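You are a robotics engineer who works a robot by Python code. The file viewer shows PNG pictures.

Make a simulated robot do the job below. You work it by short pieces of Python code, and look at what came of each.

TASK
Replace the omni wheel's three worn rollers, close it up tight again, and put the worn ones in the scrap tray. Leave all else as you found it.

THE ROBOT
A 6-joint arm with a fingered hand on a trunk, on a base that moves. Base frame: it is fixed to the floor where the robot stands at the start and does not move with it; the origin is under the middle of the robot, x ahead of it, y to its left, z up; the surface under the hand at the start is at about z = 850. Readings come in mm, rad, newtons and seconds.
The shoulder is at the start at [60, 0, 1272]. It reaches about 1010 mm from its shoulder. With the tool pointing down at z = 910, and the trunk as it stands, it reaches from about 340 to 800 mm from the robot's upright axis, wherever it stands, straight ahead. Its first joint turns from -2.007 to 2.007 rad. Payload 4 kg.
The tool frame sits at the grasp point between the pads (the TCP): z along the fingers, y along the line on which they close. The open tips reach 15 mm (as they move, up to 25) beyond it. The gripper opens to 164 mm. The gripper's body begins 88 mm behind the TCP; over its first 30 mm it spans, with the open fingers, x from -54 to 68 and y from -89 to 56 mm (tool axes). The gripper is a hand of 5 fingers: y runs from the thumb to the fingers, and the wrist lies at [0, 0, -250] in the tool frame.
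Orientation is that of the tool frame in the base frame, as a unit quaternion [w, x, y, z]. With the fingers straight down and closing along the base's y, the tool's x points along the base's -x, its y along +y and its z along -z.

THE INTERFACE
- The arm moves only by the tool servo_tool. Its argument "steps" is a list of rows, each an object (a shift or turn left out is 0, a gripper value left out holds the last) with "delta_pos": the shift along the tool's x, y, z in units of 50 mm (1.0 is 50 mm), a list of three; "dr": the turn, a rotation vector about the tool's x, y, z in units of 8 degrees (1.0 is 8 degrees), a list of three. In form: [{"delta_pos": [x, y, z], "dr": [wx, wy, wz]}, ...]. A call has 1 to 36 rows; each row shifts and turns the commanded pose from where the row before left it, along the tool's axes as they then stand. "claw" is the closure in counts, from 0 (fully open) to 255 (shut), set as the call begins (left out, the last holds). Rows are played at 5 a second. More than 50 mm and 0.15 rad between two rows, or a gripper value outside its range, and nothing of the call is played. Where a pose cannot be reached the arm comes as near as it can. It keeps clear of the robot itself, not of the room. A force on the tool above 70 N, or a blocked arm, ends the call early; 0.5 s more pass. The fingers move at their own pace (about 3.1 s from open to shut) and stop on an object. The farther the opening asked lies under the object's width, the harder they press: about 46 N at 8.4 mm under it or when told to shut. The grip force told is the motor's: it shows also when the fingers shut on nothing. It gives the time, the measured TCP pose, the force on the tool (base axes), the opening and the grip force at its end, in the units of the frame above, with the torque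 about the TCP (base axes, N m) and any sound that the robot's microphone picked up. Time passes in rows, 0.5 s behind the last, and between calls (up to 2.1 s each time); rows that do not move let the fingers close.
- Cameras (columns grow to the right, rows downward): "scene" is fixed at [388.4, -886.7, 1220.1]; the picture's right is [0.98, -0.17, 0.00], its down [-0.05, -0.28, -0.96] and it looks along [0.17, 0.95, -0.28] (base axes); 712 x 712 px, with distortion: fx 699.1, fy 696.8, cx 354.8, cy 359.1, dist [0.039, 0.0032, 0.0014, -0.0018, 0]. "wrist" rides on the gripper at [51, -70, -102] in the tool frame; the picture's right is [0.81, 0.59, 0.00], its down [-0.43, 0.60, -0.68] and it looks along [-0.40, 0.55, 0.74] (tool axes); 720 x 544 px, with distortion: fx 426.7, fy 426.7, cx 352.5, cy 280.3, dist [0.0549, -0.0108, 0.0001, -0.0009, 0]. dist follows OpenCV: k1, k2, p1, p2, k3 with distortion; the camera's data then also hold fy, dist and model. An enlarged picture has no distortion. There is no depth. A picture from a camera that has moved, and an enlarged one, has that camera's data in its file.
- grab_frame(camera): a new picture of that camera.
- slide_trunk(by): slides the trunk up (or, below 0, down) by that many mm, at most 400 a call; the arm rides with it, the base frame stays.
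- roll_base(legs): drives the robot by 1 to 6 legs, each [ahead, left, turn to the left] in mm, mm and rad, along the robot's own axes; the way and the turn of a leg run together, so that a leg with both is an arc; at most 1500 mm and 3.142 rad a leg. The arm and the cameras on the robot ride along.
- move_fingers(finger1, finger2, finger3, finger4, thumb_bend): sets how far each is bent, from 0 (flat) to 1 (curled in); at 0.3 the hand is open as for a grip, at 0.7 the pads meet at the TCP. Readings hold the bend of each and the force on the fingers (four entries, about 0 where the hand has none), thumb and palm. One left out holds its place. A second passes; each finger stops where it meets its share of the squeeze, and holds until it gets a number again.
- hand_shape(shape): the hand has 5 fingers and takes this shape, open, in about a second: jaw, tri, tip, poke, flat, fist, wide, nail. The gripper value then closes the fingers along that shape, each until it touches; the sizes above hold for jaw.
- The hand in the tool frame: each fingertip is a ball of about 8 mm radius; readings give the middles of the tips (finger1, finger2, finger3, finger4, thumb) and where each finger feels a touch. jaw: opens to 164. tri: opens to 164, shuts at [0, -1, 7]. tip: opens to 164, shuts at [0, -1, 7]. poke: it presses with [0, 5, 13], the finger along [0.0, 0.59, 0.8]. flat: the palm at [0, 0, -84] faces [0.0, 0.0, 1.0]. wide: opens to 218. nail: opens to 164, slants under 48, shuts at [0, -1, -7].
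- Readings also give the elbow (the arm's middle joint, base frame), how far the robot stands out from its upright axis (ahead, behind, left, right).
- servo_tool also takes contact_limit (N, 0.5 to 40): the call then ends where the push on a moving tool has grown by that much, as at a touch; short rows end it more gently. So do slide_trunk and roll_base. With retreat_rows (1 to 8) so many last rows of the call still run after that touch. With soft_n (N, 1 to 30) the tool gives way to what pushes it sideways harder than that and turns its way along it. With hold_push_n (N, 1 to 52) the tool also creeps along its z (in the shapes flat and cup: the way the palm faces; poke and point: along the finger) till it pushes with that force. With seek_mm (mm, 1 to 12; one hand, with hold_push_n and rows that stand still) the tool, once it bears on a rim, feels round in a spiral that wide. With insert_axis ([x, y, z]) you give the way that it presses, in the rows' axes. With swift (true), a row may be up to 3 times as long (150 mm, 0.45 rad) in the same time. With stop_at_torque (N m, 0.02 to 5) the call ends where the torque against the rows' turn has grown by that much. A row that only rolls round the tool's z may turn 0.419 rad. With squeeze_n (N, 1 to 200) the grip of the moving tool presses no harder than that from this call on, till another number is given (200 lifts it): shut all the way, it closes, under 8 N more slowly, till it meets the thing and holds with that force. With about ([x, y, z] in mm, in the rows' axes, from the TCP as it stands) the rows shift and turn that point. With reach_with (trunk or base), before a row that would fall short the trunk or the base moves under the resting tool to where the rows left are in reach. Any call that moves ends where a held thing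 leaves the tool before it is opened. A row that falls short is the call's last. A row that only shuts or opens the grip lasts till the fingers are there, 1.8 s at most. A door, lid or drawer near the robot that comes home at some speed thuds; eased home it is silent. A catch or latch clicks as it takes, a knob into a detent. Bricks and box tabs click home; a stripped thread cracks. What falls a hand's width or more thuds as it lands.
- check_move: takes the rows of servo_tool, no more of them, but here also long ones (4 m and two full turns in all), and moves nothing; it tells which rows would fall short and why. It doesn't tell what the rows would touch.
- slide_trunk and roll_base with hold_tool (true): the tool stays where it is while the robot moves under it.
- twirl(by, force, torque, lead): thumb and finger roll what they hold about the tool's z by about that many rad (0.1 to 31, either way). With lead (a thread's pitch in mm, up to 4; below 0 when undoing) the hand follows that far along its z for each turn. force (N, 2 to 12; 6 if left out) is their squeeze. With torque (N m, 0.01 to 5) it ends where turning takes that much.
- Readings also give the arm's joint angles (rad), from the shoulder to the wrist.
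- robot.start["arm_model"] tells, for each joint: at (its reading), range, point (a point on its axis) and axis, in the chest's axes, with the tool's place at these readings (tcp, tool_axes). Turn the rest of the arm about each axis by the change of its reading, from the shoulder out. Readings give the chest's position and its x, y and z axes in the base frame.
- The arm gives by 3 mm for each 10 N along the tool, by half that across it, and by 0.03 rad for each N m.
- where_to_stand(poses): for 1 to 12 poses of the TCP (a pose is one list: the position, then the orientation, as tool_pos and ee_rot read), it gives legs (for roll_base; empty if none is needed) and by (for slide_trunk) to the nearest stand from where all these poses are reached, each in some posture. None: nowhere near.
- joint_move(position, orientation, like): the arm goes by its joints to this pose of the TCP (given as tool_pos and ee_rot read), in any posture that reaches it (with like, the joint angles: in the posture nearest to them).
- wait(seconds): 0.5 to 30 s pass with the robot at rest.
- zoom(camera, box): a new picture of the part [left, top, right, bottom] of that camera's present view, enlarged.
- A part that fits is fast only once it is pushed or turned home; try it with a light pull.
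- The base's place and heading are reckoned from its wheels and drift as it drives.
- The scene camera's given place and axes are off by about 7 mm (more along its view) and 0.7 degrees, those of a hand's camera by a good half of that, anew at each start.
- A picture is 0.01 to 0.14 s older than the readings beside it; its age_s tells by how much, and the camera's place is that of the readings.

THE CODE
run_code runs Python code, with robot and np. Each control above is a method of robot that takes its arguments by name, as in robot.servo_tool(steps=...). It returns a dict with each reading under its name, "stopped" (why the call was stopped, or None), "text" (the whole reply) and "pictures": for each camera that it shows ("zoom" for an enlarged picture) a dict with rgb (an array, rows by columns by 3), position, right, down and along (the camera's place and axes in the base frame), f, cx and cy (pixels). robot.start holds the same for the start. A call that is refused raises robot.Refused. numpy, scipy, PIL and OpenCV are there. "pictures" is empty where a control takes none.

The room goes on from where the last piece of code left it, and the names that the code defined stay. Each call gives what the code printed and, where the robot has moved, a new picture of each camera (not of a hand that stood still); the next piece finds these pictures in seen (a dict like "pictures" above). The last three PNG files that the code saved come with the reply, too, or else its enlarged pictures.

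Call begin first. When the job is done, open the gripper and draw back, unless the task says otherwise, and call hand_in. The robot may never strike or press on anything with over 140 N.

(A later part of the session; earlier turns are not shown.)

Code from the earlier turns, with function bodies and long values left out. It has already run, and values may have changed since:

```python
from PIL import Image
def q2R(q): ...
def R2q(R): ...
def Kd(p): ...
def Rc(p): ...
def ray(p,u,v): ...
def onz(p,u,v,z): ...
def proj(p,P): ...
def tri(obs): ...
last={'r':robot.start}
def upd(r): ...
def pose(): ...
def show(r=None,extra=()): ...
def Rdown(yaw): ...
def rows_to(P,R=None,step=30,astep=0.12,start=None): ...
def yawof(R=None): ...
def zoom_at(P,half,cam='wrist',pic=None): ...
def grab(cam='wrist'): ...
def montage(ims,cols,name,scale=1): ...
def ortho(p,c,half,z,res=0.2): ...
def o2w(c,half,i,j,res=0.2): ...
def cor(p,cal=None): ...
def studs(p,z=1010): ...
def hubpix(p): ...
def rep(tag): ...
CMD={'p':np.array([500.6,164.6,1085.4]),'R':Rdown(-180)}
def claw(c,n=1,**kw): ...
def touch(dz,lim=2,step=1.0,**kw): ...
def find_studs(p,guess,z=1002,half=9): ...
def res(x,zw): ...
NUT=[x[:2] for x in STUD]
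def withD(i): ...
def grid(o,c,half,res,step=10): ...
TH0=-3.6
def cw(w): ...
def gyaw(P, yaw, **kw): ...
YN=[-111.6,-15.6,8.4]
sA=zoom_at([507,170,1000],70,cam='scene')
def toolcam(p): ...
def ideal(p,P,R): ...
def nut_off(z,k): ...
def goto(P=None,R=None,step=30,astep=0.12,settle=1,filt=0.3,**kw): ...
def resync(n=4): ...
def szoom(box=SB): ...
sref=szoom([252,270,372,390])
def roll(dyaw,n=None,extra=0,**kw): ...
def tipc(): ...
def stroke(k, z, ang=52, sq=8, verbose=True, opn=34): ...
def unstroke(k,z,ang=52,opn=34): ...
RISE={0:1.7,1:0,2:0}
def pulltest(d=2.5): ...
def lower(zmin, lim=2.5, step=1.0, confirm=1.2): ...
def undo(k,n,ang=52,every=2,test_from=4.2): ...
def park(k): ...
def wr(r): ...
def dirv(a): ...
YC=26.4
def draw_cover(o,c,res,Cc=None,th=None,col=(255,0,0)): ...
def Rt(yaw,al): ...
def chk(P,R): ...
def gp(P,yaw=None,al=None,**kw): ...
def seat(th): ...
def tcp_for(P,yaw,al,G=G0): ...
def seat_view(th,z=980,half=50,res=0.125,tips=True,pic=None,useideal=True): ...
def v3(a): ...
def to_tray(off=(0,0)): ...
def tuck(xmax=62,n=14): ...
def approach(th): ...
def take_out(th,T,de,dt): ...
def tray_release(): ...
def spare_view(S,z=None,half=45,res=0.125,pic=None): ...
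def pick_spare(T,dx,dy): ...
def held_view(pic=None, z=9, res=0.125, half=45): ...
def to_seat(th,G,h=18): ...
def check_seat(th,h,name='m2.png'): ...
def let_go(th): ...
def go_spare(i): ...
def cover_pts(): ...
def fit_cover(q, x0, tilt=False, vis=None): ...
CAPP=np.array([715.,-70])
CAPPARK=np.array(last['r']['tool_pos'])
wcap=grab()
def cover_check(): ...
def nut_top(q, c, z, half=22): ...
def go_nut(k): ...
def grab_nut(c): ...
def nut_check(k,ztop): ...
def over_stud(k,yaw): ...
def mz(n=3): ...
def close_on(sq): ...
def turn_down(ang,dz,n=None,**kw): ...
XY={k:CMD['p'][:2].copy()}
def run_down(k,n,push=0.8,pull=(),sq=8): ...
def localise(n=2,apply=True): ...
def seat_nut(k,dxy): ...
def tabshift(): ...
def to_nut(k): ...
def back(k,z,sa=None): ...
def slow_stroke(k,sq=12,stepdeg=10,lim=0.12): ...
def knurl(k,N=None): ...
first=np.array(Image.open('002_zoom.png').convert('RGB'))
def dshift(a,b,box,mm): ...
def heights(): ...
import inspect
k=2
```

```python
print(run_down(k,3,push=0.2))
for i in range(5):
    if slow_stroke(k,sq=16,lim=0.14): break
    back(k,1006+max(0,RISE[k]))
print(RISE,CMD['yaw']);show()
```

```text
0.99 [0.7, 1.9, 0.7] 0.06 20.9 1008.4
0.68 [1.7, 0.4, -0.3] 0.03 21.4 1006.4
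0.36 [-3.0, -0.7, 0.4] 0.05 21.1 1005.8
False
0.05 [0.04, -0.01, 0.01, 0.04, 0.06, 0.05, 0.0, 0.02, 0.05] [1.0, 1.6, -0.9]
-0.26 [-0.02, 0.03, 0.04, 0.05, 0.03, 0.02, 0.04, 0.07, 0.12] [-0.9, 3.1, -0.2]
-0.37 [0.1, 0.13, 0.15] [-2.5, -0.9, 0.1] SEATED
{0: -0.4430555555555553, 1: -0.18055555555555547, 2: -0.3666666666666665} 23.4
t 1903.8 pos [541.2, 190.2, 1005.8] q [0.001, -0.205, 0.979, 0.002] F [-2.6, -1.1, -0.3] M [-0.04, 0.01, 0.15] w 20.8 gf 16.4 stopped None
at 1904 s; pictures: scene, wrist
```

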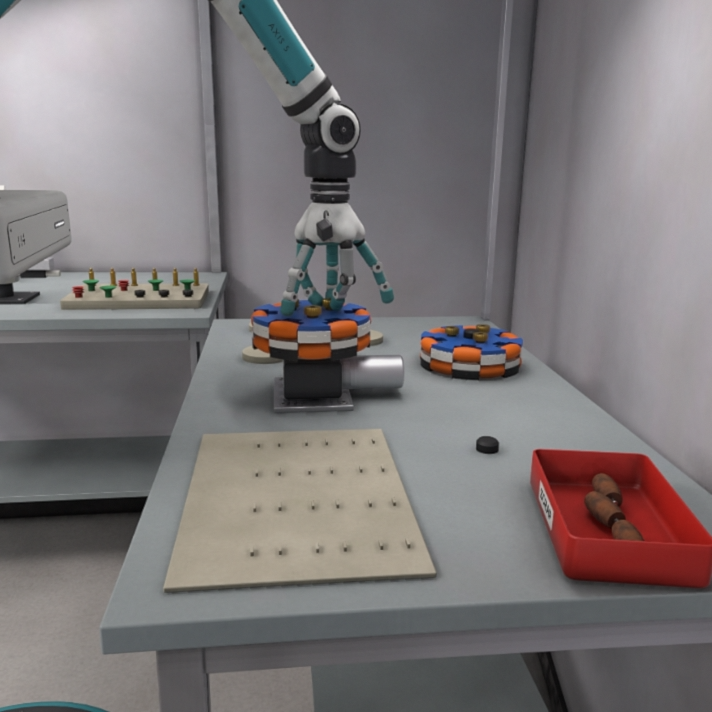

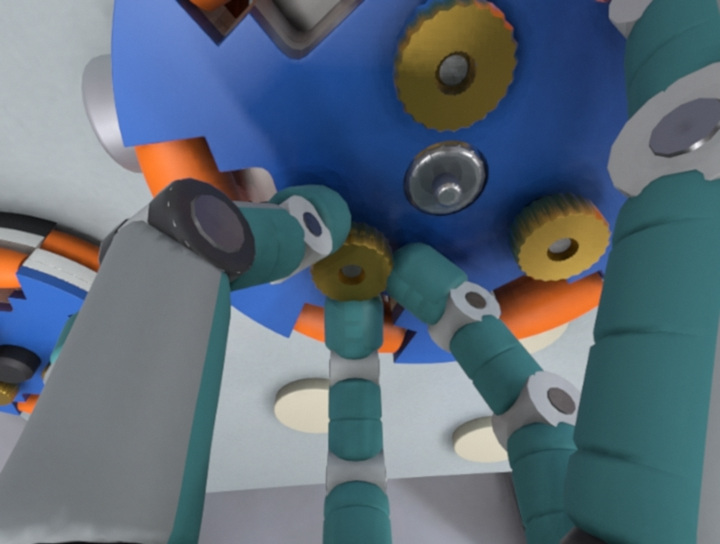

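```python
for i in range(3):
    r=turn_down(5,1.25*5/360,n=1);RISE[k]-=1.25*5/360
    m=mz(4);print(CMD['yaw'],round(m,3),r['contact_force'],r['gripper_width'],[l for l in r['text'].split('\n') if 'sound' in l or 'hear' in l])
    if m>0.175: break
claw(cw(36),2)
gp([*XY[k],1062],step=8)
heights()
```

```text
18.4 0.152 [-3.6, -0.5, -0.3] 20.7 []
13.399999999999999 0.15 [-4.1, 0.7, -0.2] 20.8 []
8.399999999999999 0.058 [-1.1, 2.5, 0.0] 20.2 []
vs sref: n0 (-0.632, 1.0) n1 (-0.108, 0.99) n2 (-0.121, 0.98)
at 1914 s; pictures: scene, wrist, m1.png, m2.png
```

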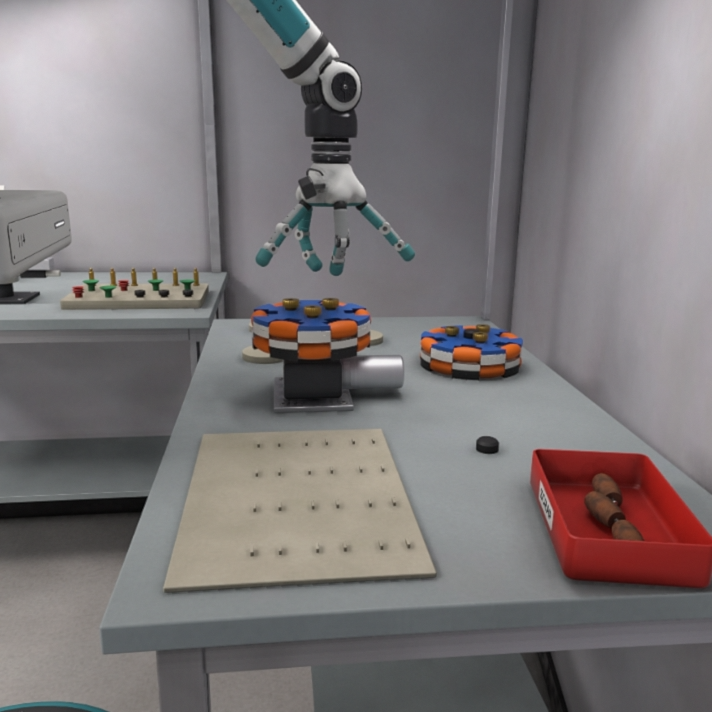

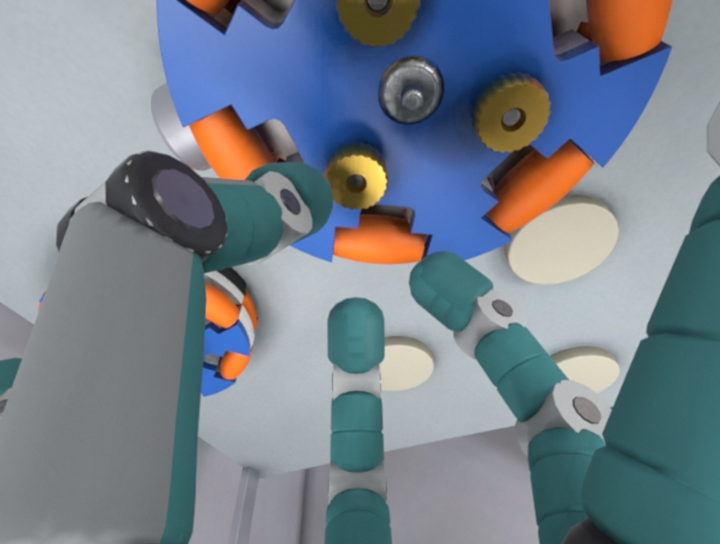

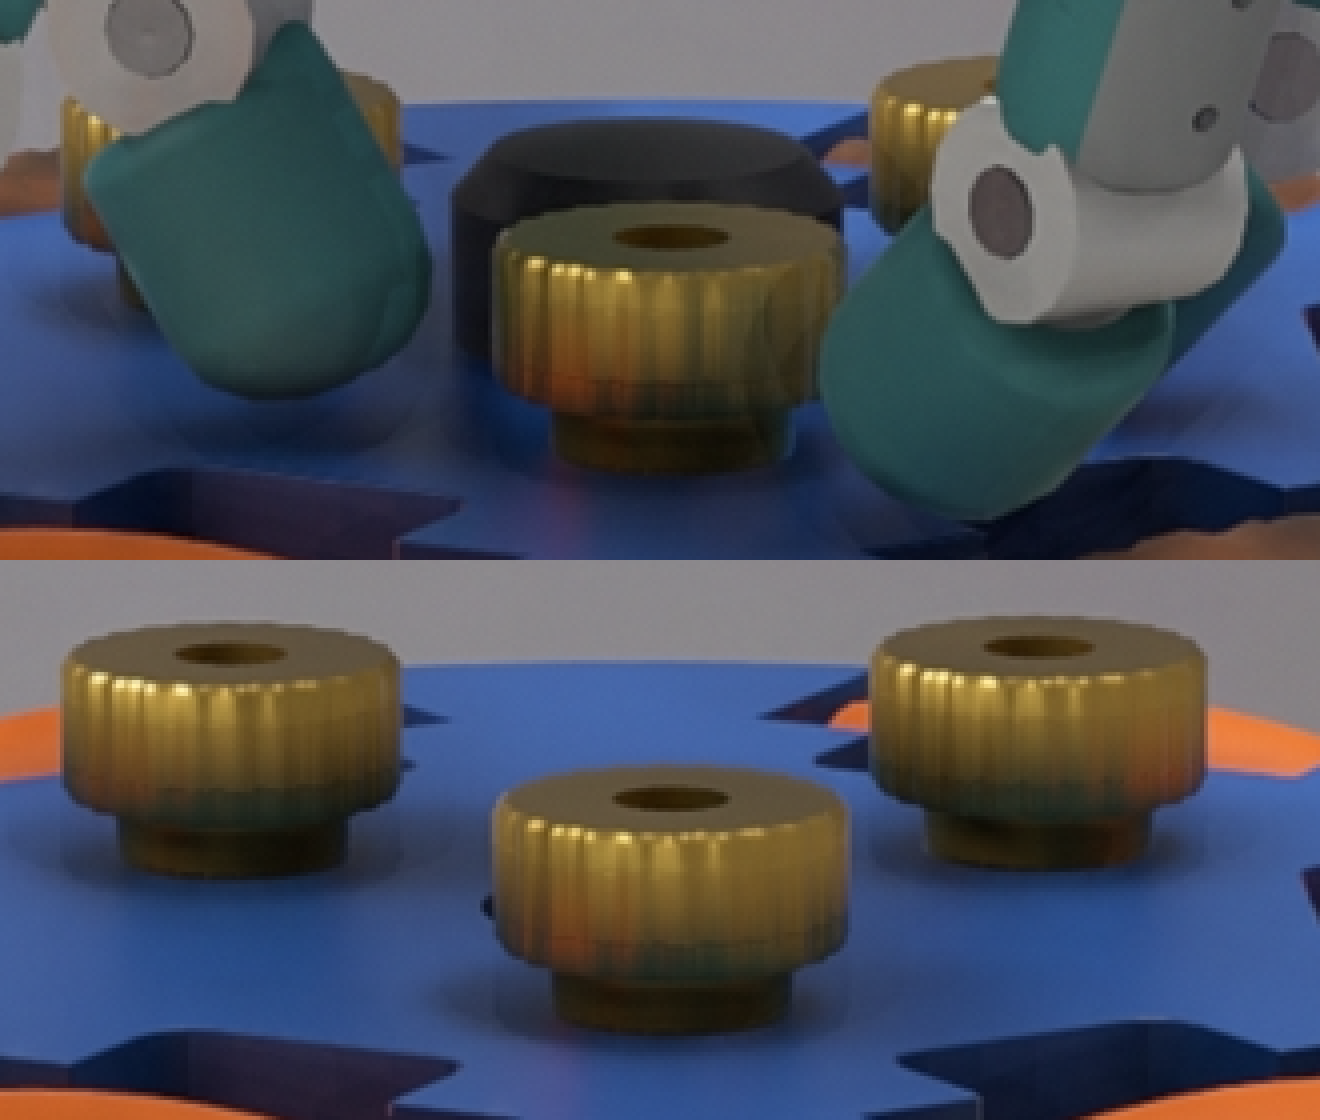

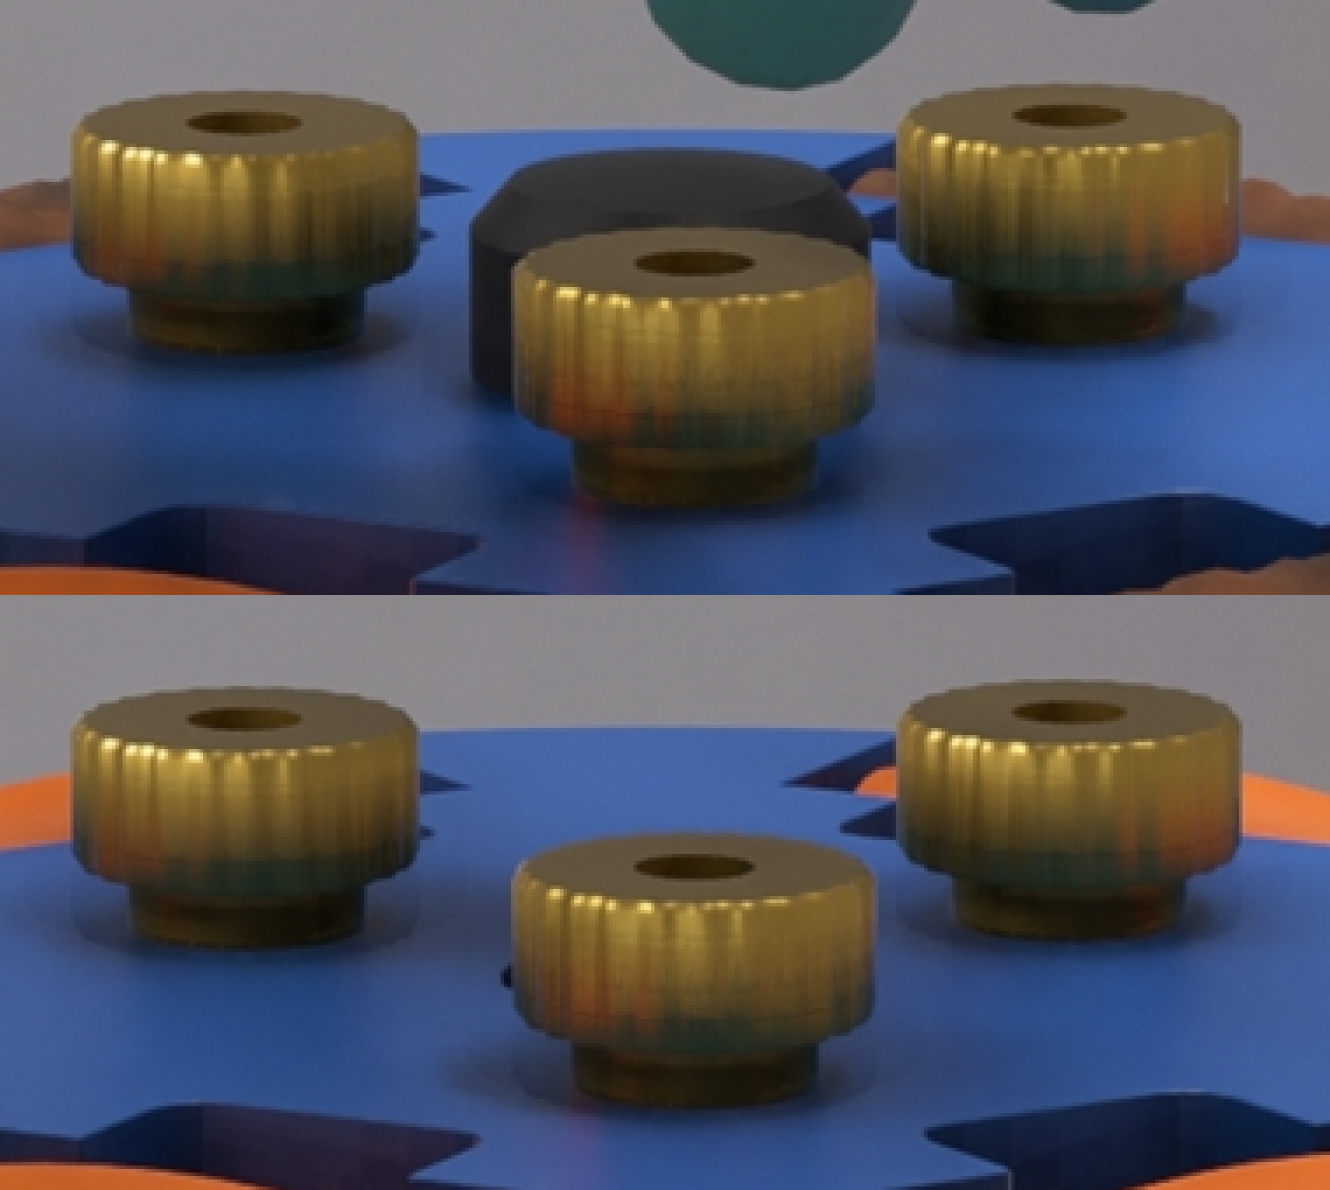

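```python
KNOWN=set(r.keys())
def upd(r):
    last['r']=r
    ex=[k_ for k_ in r if k_ not in KNOWN and k_ not in('mean force',)]
    if ex: print('EXTRA',{k_:r[k_] for k_ in ex})
    return r
k=2;RISE[2]=0
to_nut(k)
gp([*NUT[k]+[0.3,0],1005.8],YN[k]+30,0,step=2,filt=0)
close_on(25);show(extra=['fingertips','finger forces'])
zs=[zoom_at([*NUT[k],997],22,cam='scene')['rgb']]
for i in range(8):
    r=turn_down(4,1.25*4/360,n=1)
    m=mz(4);print(round(CMD['yaw'],1),round(m,3),r['contact_force'],r['gripper_width'])
    zs.append(zoom_at([*NUT[k],997],22,cam='scene')['rgb'])
    if m>0.19: break
montage(zs,3,'m1.png',0.6)
```

```text
by cover [ 0.463  0.373 -0.09 ] 76 0.44 by reading [0.718 0.812 0.07 ] [-0.048 -0.908 -0.933]
by cover [ 0.081  0.548 -0.556] 75 0.41 by reading [ 0.218 -0.588 -0.93 ] [-0.548 -0.708 -1.433]
t 1920.9 pos [541.9, 188.3, 1006.2] q [-0.001, -0.449, 0.893, 0.0] F [0.3, -0.6, -0.4] M [0.01, -0.03, -0.03] w 36.6 gf 0.1 stopped None
t 1925.4 pos [543.0, 189.9, 1004.8] q [-0.001, -0.333, 0.943, 0.003] F [0.1, -0.1, -0.1] M [-0.02, 0.04, -0.01] w 21.2 gf 17.7 stopped None
   fingertips [[90.2, -28.8, 4.9], [10.9, 14.8, 6.6], [-11.5, 14.5, 6.6], [-89.1, -28.4, 5.7], [-0.1, -16.7, 6.1]]
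   finger forces [0.0, 10.3, 9.2, 0.0, 15.7, 0.0]
34.4 0.075 [1.8, 2.1, -0.4] 21.0
30.4 0.18 [1.2, 2.9, -0.4] 20.7
26.4 0.183 [1.4, 2.7, -0.6] 20.7
22.4 0.21 [0.5, 3.7, 0.0] 20.6
at 1934 s; pictures: scene, wrist, m1.png
```

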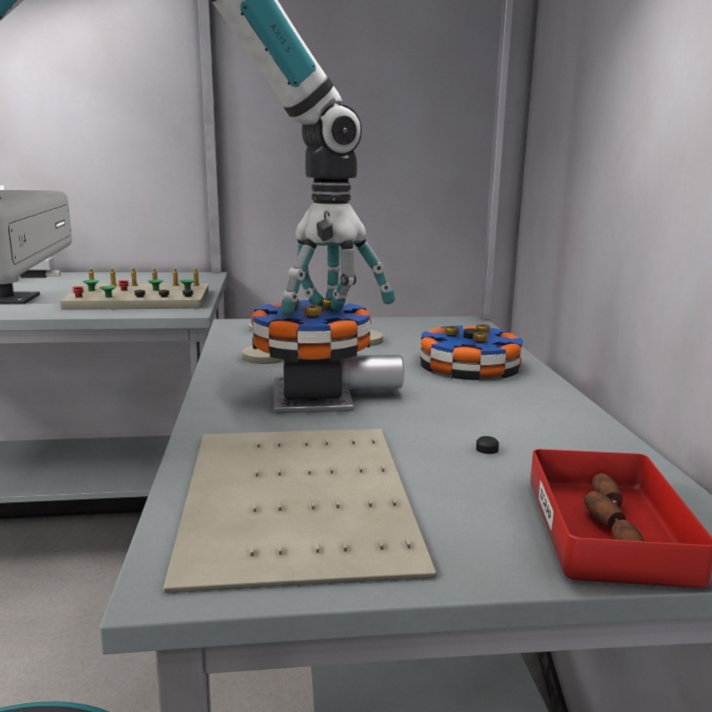

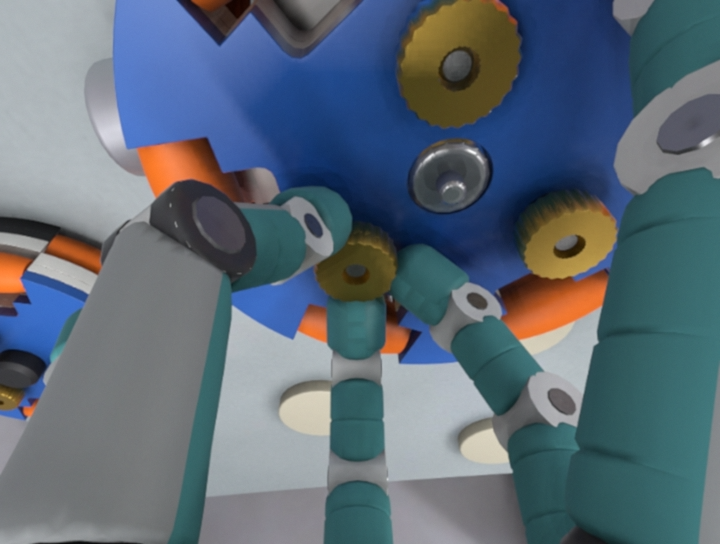

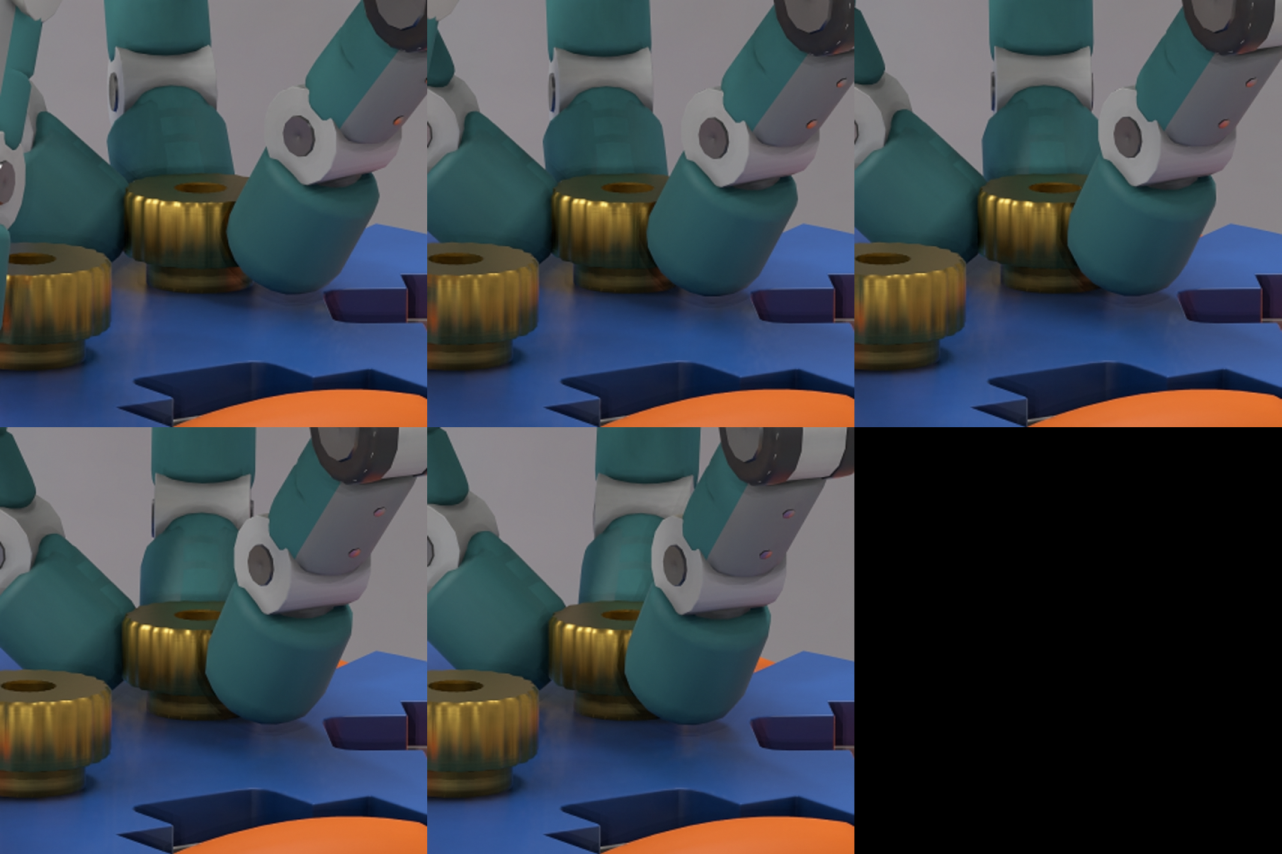

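```python
claw(cw(36),2)
def snug(k,lim=0.19,n=8):
    RISE[k]=0
    to_nut(k)
    gp([*NUT[k],1005.8],YN[k]+30,0,step=2,filt=0)
    close_on(25);claw(255,2);show(extra=['fingertips','finger forces'])
    for i in range(n):
        r=turn_down(4,1.25*4/360,n=1)
        m=mz(4);print(round(CMD['yaw'],1),round(m,3),r['contact_force'],r['gripper_width'])
        if m>lim: break
    claw(cw(36),2)
    gp([*NUT[k],1040],step=8)
snug(1)
```

```text
by cover [ 0.262  0.789 -0.798] 74 0.5 by reading [-0.361  0.35   0.7  ] [ 0.99  -0.645 -0.103]
by cover [-0.331  0.282 -0.689] 74 0.53 by reading [-0.761 -0.75   0.   ] [ 0.49  -1.145 -0.003]
t 1942.8 pos [479.0, 193.4, 1006.8] q [-0.001, -0.255, 0.967, 0.001] F [-0.1, 0.4, -0.4] M [0.0, -0.01, -0.01] w 37.7 gf 0.1 stopped None
t 1946.1 pos [479.1, 193.3, 1006.8] q [-0.003, -0.129, 0.992, 0.0] F [0.5, -1.1, 0.9] M [-0.04, -0.03, -0.01] w 21.6 gf 25.1 stopped None
   fingertips [[96.2, -31.4, 2.1], [11.3, 13.9, 5.6], [-11.8, 15.3, 5.6], [-93.2, -30.1, 4.4], [0.2, -16.7, 6.5]]
   finger forces [0.1, 13.9, 13.7, 0.0, 23.0, 0.2]
10.4 -0.018 [-0.6, -2.3, -0.1] 21.6
6.4 0.068 [-3.2, 0.1, -0.1] 22.0
2.4 0.113 [-2.7, -0.3, -0.2] 22.0
-1.6 0.145 [-4.2, -0.5, 0.5] 22.5
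-5.6 0.172 [-5.6, 1.6, 0.0] 22.4
-9.6 0.163 [-5.4, 1.1, 1.0] 22.5
-13.6 0.183 [-5.1, 1.6, -0.1] 22.5
-17.6 0.193 [-4.8, 4.0, 0.2] 22.5
at 1967 s; pictures: scene, wrist
```

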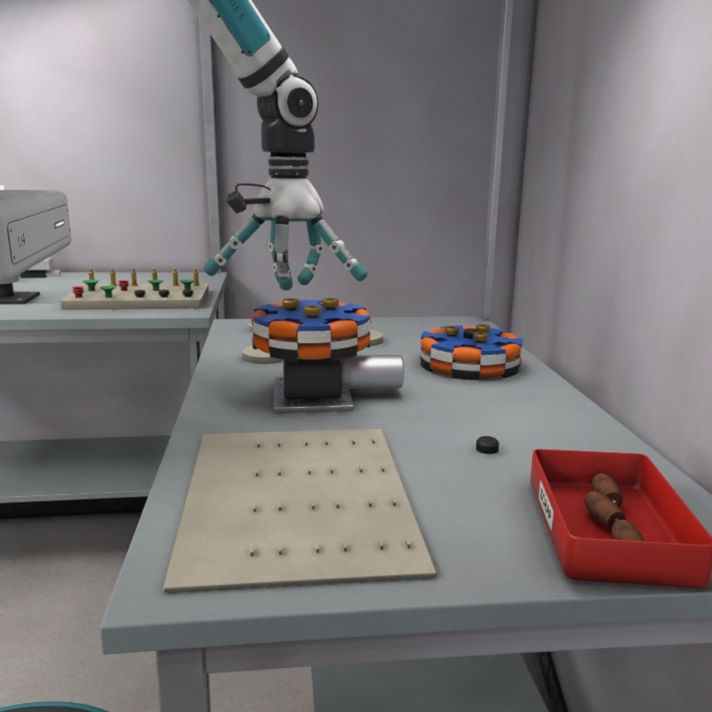

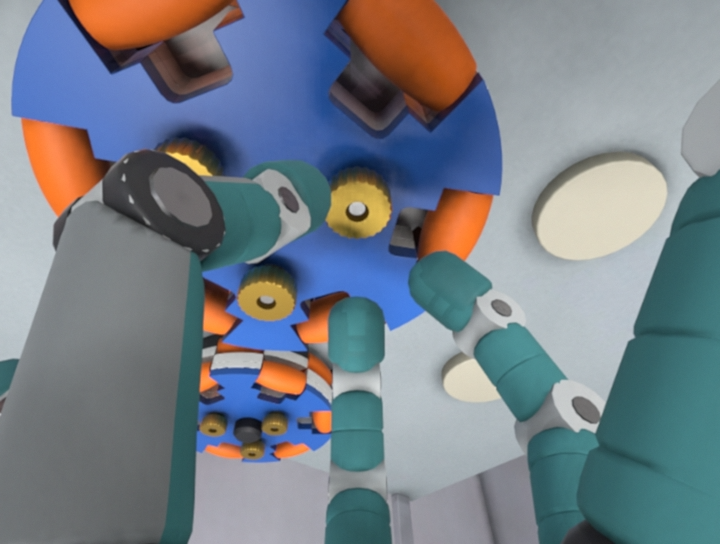

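```python
snug(0,lim=0.185,n=7)
gp([*NUT[0],1065],step=10)
heights()
```

```text
by cover [ 1.033  0.398 -0.528] 81 0.49 by reading [ 1.193  0.42  -0.84 ] [ 0.972 -1.56  -0.043]
by cover [ 0.707  1.063 -0.366] 83 0.52 by reading [ 0.493  1.52  -0.74 ] [-0.128 -0.76   1.257]
t 1973.6 pos [508.0, 135.6, 1006.7] q [-0.001, 0.547, 0.837, 0.002] F [-0.1, 0.1, -1.0] M [0.0, 0.03, 0.0] w 36.6 gf 0.0 stopped None
t 1976.9 pos [506.8, 137.5, 1006.1] q [0.0, 0.652, 0.758, 0.0] F [1.5, 0.3, -0.4] M [0.04, -0.06, 0.04] w 20.9 gf 25.7 stopped None
   fingertips [[90.8, -30.3, 4.4], [11.4, 14.7, 6.6], [-9.5, 15.1, 5.8], [-100.4, -32.5, -0.2], [0.5, -16.7, 5.7]]
   finger forces [0.0, 14.7, 14.5, 0.0, 21.7, 0.1]
-85.6 0.062 [1.7, -0.9, 1.5] 20.9
-89.6 0.145 [0.3, -2.1, 0.0] 20.4
-93.6 0.163 [1.0, -1.2, -0.1] 20.5
-97.6 0.19 [-0.4, -0.8, 0.6] 20.6
vs sref: n0 (-0.708, 0.99) n1 (-0.135, 1.0) n2 (-0.108, 0.99)
at 1990 s; pictures: scene, wrist, m1.png, m2.png
```

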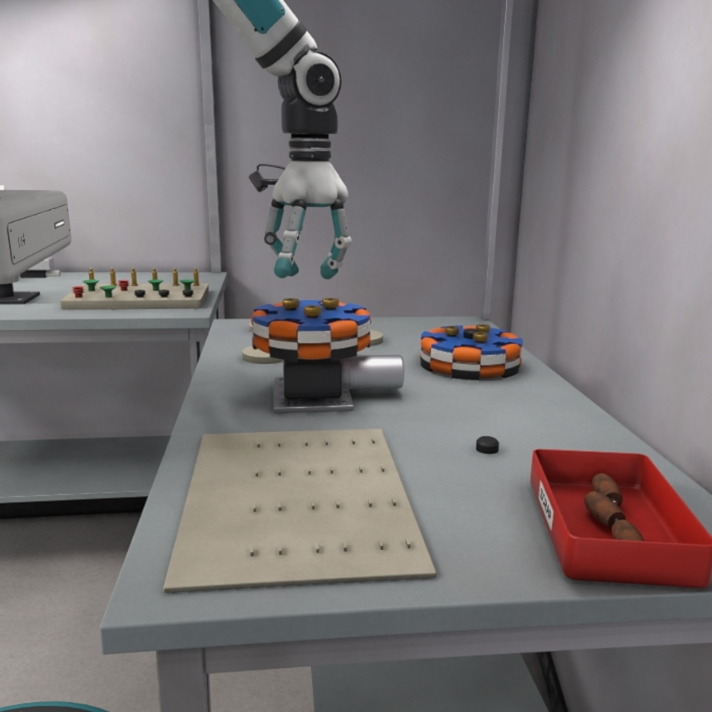

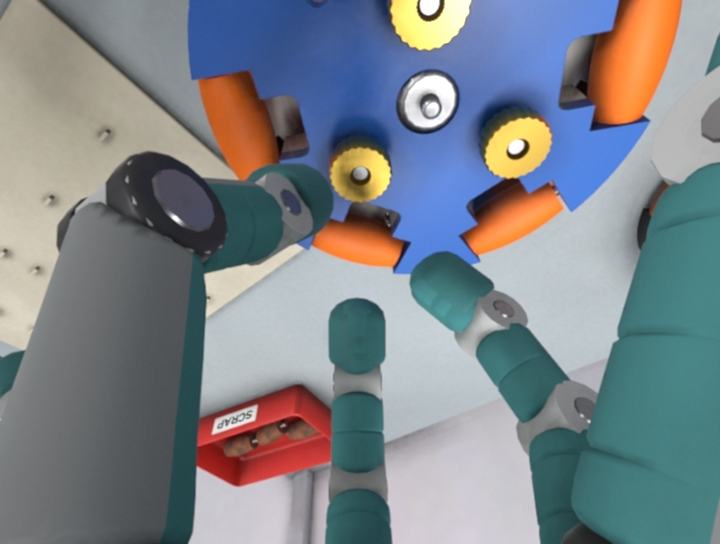

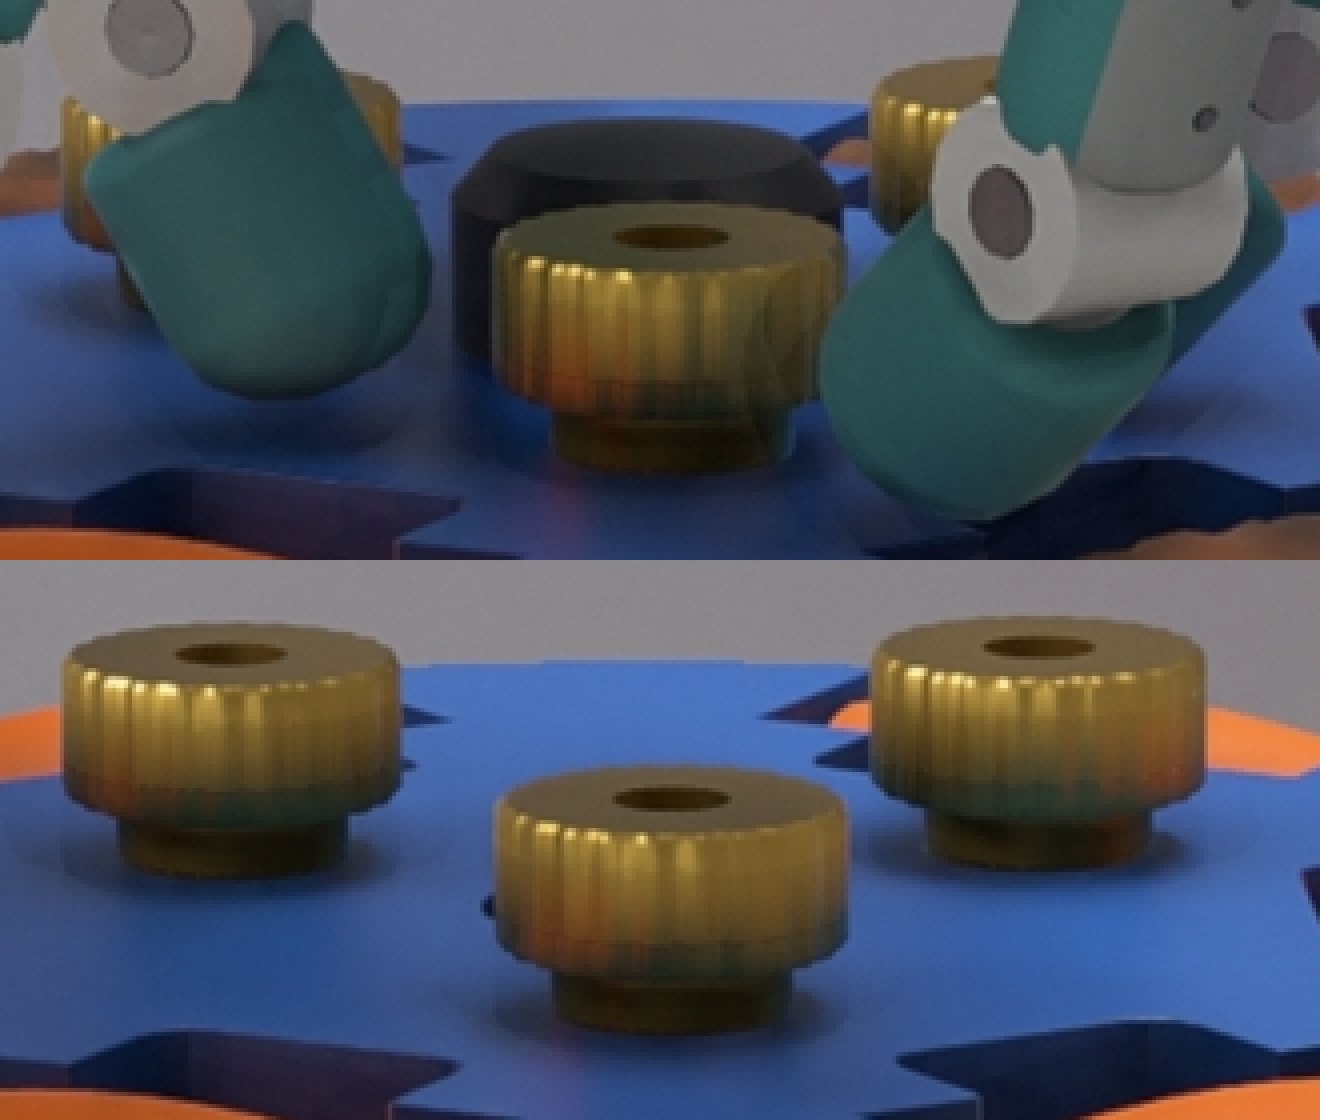

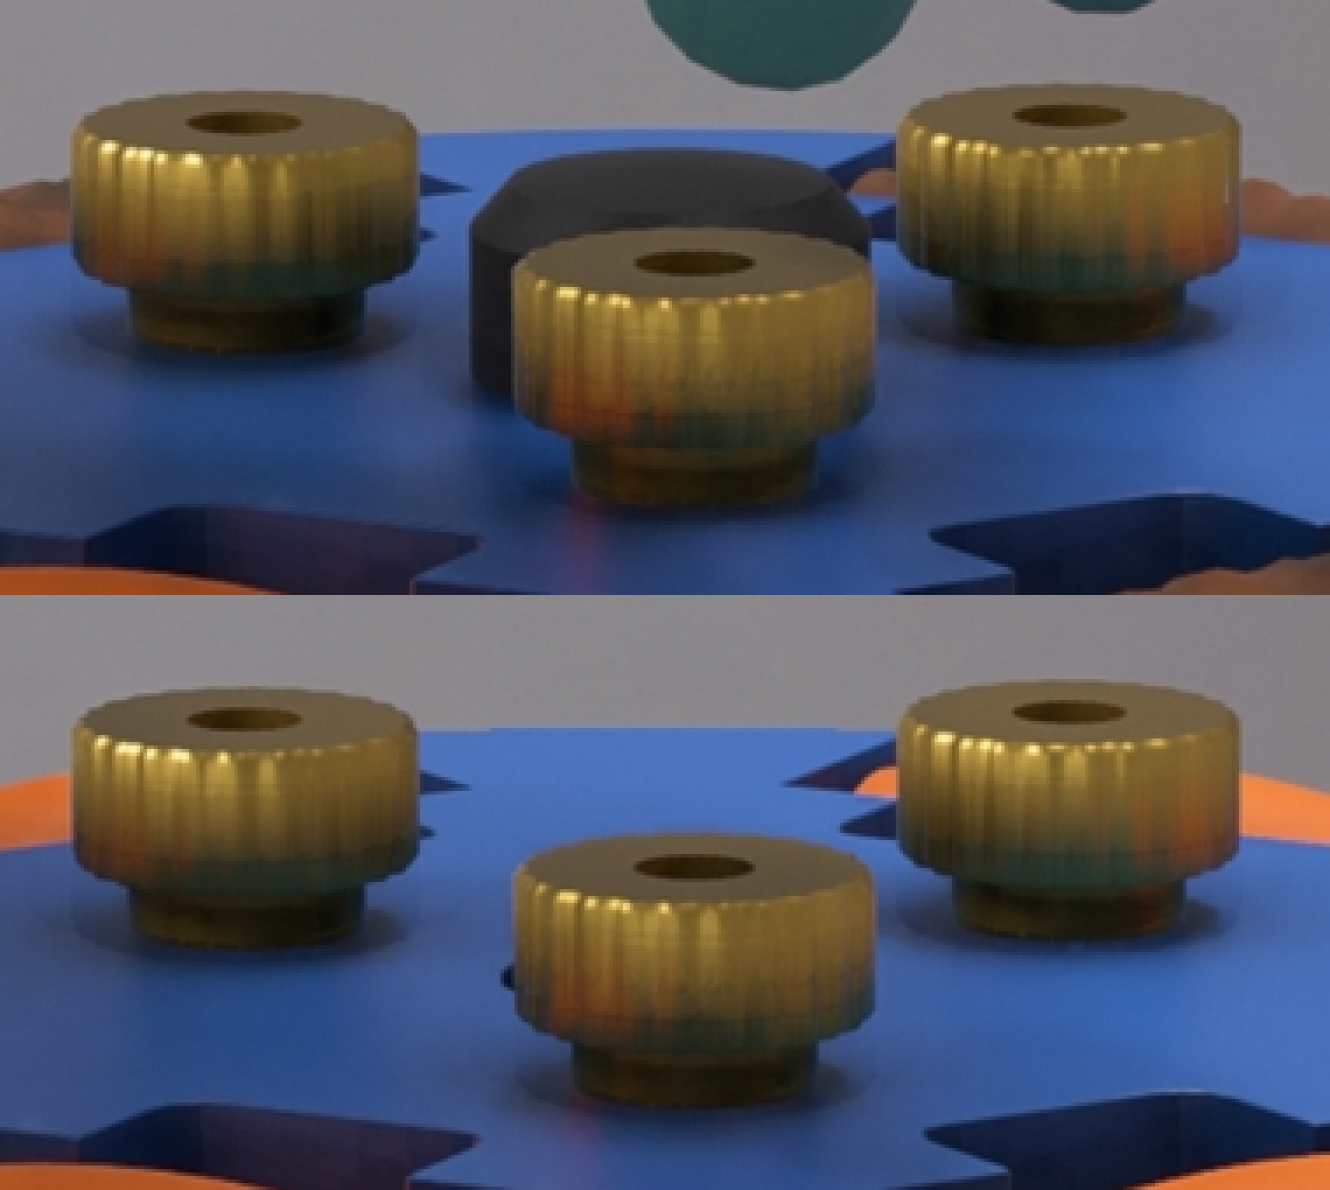

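```python
gp([*NUT[0],1075],step=10,claw=cw(44))
gp([*CAPP,1060],-90,0,step=30)
gp([*CAPP,905],step=25,settle=3)
show()
w=grab();q=ideal(w,CMD['p'],CMD['R'])
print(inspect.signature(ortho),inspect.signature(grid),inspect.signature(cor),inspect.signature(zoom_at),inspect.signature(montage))
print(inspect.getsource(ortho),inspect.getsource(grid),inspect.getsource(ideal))
montage([wcap['rgb'],w['rgb']],2,'m1.png',1)
```

```text
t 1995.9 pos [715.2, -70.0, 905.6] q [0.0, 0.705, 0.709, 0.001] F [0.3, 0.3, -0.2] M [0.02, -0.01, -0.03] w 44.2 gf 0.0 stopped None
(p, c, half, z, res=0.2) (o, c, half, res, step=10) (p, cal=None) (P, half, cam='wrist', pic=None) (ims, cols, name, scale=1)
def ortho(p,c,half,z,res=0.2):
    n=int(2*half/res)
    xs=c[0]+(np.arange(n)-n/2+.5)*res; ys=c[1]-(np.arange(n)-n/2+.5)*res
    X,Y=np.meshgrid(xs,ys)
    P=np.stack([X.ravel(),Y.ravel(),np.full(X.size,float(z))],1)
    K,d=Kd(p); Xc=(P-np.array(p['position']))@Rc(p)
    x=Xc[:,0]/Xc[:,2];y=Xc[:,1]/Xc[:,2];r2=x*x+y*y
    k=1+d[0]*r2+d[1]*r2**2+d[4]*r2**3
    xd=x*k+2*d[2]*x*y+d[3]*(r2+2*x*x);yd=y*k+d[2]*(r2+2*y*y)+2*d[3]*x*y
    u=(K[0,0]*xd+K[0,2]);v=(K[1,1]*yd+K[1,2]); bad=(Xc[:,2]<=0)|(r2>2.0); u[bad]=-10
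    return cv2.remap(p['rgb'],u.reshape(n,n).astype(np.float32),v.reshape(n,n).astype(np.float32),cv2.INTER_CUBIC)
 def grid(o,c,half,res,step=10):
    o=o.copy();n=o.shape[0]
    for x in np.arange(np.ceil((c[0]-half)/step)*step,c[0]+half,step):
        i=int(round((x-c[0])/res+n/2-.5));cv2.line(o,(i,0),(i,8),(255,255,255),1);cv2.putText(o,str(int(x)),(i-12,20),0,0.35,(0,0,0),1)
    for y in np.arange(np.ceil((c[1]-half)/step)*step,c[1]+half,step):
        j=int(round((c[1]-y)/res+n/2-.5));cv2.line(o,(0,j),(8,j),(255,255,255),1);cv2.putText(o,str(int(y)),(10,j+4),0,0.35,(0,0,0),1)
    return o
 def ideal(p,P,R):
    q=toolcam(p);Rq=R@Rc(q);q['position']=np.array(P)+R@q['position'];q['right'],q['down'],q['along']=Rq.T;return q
at 1996 s; pictures: scene, wrist, m1.png
```

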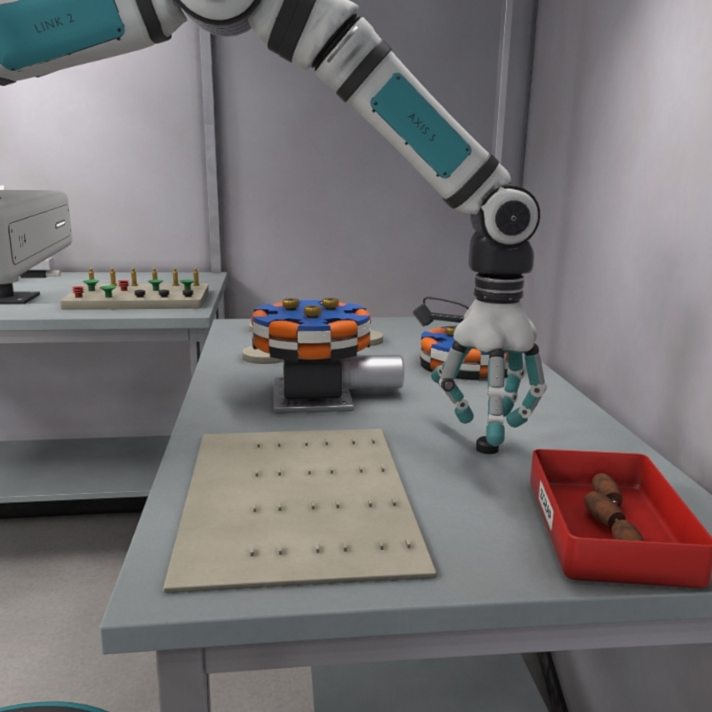

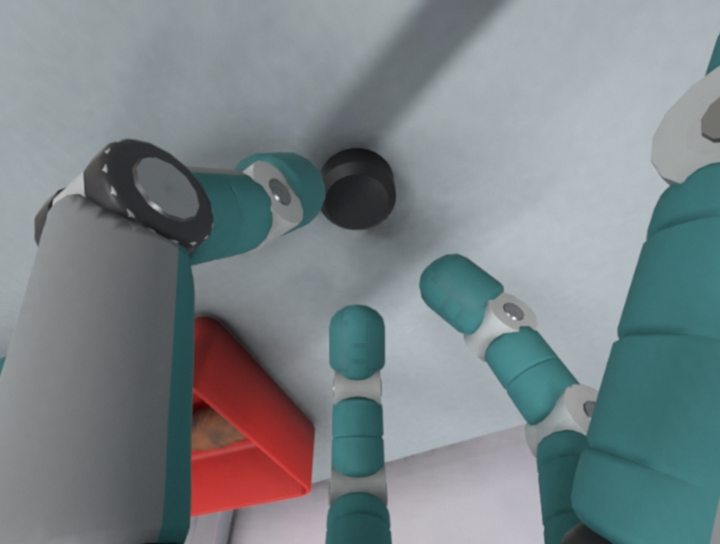

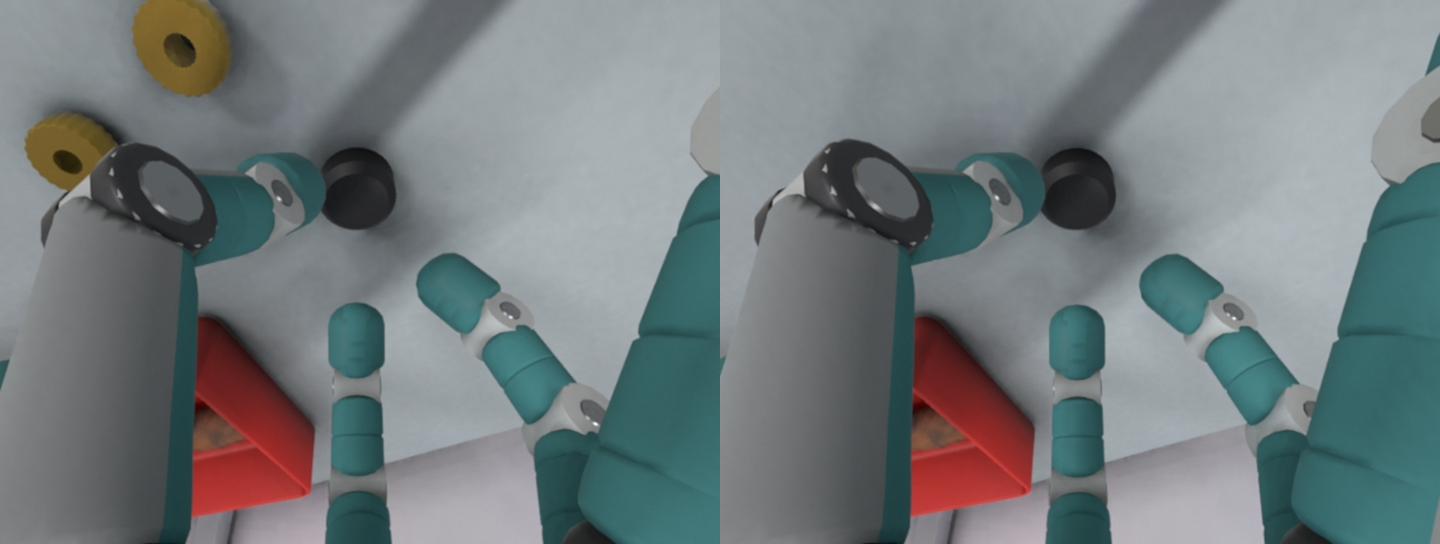

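```python
import linecache
fn=gp.__code__.co_filename;print(fn, snug.__code__.co_filename)
import re
pre=re.sub(r'\d+.*$','',fn)
mine=[k_ for k_ in linecache.cache if k_.startswith(pre)]
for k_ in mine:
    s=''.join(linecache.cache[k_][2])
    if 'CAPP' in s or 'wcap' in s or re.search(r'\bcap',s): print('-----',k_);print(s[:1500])
z=zoom_at([*CAPP,858],26)
Image.fromarray((np.clip(z['rgb']/255.,0,1)**0.6*255).astype(np.uint8)).save('m1.png')
```

```text
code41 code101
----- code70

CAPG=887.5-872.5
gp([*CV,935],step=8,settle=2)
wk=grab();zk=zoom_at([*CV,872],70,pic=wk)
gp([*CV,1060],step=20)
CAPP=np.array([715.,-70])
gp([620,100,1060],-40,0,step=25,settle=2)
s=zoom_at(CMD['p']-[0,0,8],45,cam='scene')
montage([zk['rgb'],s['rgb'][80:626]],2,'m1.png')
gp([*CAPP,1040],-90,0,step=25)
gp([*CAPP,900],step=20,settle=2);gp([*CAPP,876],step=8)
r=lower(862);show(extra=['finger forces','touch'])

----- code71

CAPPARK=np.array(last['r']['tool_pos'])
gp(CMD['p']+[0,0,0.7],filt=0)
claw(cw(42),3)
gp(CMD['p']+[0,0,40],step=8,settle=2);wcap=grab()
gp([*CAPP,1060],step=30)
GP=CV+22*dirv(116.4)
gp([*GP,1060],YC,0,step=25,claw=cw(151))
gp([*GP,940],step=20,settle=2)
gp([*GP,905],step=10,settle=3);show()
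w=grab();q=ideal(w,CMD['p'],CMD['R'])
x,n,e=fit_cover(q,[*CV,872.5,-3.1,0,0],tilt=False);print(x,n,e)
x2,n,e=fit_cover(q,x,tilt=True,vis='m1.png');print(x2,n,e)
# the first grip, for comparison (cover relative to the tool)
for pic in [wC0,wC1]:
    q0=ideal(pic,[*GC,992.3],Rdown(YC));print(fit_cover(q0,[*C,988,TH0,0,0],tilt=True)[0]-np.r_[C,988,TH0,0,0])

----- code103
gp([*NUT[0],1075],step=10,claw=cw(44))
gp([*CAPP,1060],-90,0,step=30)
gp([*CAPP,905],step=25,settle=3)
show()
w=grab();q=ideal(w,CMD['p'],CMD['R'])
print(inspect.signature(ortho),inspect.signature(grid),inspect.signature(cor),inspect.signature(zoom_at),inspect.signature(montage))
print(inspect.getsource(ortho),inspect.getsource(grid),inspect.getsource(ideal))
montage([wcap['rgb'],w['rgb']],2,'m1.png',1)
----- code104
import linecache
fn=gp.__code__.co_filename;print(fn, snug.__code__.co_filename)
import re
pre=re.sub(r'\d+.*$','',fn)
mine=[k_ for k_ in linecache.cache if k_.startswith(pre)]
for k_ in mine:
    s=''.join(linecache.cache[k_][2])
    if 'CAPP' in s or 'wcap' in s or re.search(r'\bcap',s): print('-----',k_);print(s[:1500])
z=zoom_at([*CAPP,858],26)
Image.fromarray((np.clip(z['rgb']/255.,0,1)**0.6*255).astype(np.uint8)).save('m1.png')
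at 1996 s; pictures: m1.png
```

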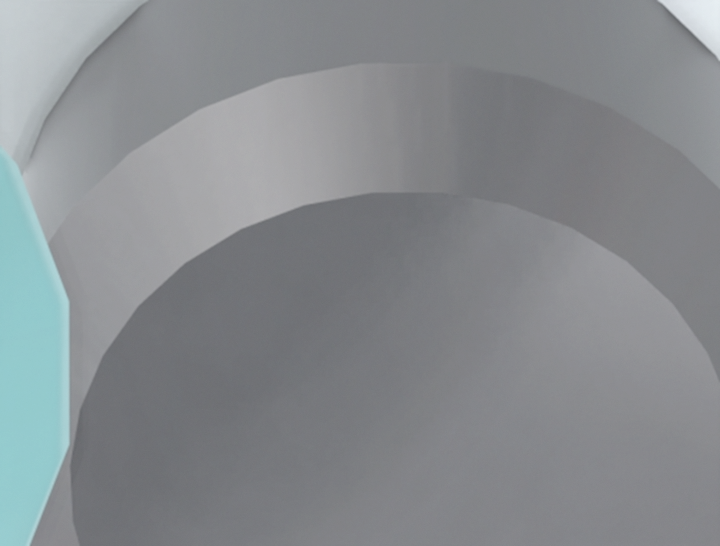

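```python
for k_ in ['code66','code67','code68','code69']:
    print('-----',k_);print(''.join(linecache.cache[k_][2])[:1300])
print(YC,TH0,CAPPARK)
w=grab();q=ideal(w,CMD['p'],CMD['R'])
os_=[]
for zz in (850,861.5,865):
    o=ortho(q,CAPP,25,zz,0.1);o=(np.clip(o/255.,0,1)**0.55*255).astype(np.uint8)
    os_.append(grid(o,CAPP,25,0.1,5))
montage(os_,3,'m1.png',1)
```

```text
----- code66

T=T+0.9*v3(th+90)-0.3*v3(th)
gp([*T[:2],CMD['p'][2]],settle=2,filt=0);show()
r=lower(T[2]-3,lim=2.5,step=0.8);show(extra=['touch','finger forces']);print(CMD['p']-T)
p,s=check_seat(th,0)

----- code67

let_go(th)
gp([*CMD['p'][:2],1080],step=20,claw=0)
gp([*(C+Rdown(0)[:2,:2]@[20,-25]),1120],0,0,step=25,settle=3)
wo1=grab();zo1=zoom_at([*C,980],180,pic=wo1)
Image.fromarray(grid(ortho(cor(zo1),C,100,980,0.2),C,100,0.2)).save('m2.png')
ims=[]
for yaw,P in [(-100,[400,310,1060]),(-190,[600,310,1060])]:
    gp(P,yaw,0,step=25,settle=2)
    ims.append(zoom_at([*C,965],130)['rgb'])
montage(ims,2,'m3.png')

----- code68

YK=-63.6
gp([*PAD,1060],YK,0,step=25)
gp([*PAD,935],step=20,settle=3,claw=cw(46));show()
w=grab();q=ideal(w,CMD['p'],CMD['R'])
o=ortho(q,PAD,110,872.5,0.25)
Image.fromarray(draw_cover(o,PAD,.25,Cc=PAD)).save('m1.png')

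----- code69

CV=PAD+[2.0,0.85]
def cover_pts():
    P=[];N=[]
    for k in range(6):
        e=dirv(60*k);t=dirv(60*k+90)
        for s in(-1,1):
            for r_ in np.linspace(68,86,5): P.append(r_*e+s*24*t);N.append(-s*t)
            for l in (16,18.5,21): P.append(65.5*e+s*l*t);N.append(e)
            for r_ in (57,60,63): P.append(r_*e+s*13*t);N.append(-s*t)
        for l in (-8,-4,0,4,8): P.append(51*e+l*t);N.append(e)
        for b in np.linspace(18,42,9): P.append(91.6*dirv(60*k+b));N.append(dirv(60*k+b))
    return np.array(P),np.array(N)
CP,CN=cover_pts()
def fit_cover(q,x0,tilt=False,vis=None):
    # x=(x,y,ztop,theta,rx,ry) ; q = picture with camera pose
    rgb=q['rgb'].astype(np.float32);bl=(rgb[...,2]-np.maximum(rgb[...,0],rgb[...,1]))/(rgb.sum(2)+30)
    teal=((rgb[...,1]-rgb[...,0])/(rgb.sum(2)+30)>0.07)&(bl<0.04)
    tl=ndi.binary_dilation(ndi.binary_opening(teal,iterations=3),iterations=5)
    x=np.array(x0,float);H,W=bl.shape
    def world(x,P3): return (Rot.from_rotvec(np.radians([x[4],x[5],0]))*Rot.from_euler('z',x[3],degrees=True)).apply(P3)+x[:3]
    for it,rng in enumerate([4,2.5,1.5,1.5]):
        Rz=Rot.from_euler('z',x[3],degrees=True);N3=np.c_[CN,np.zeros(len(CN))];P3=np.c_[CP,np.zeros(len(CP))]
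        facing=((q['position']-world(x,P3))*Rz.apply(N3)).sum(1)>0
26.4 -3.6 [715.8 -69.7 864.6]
at 1996 s; pictures: m1.png
```

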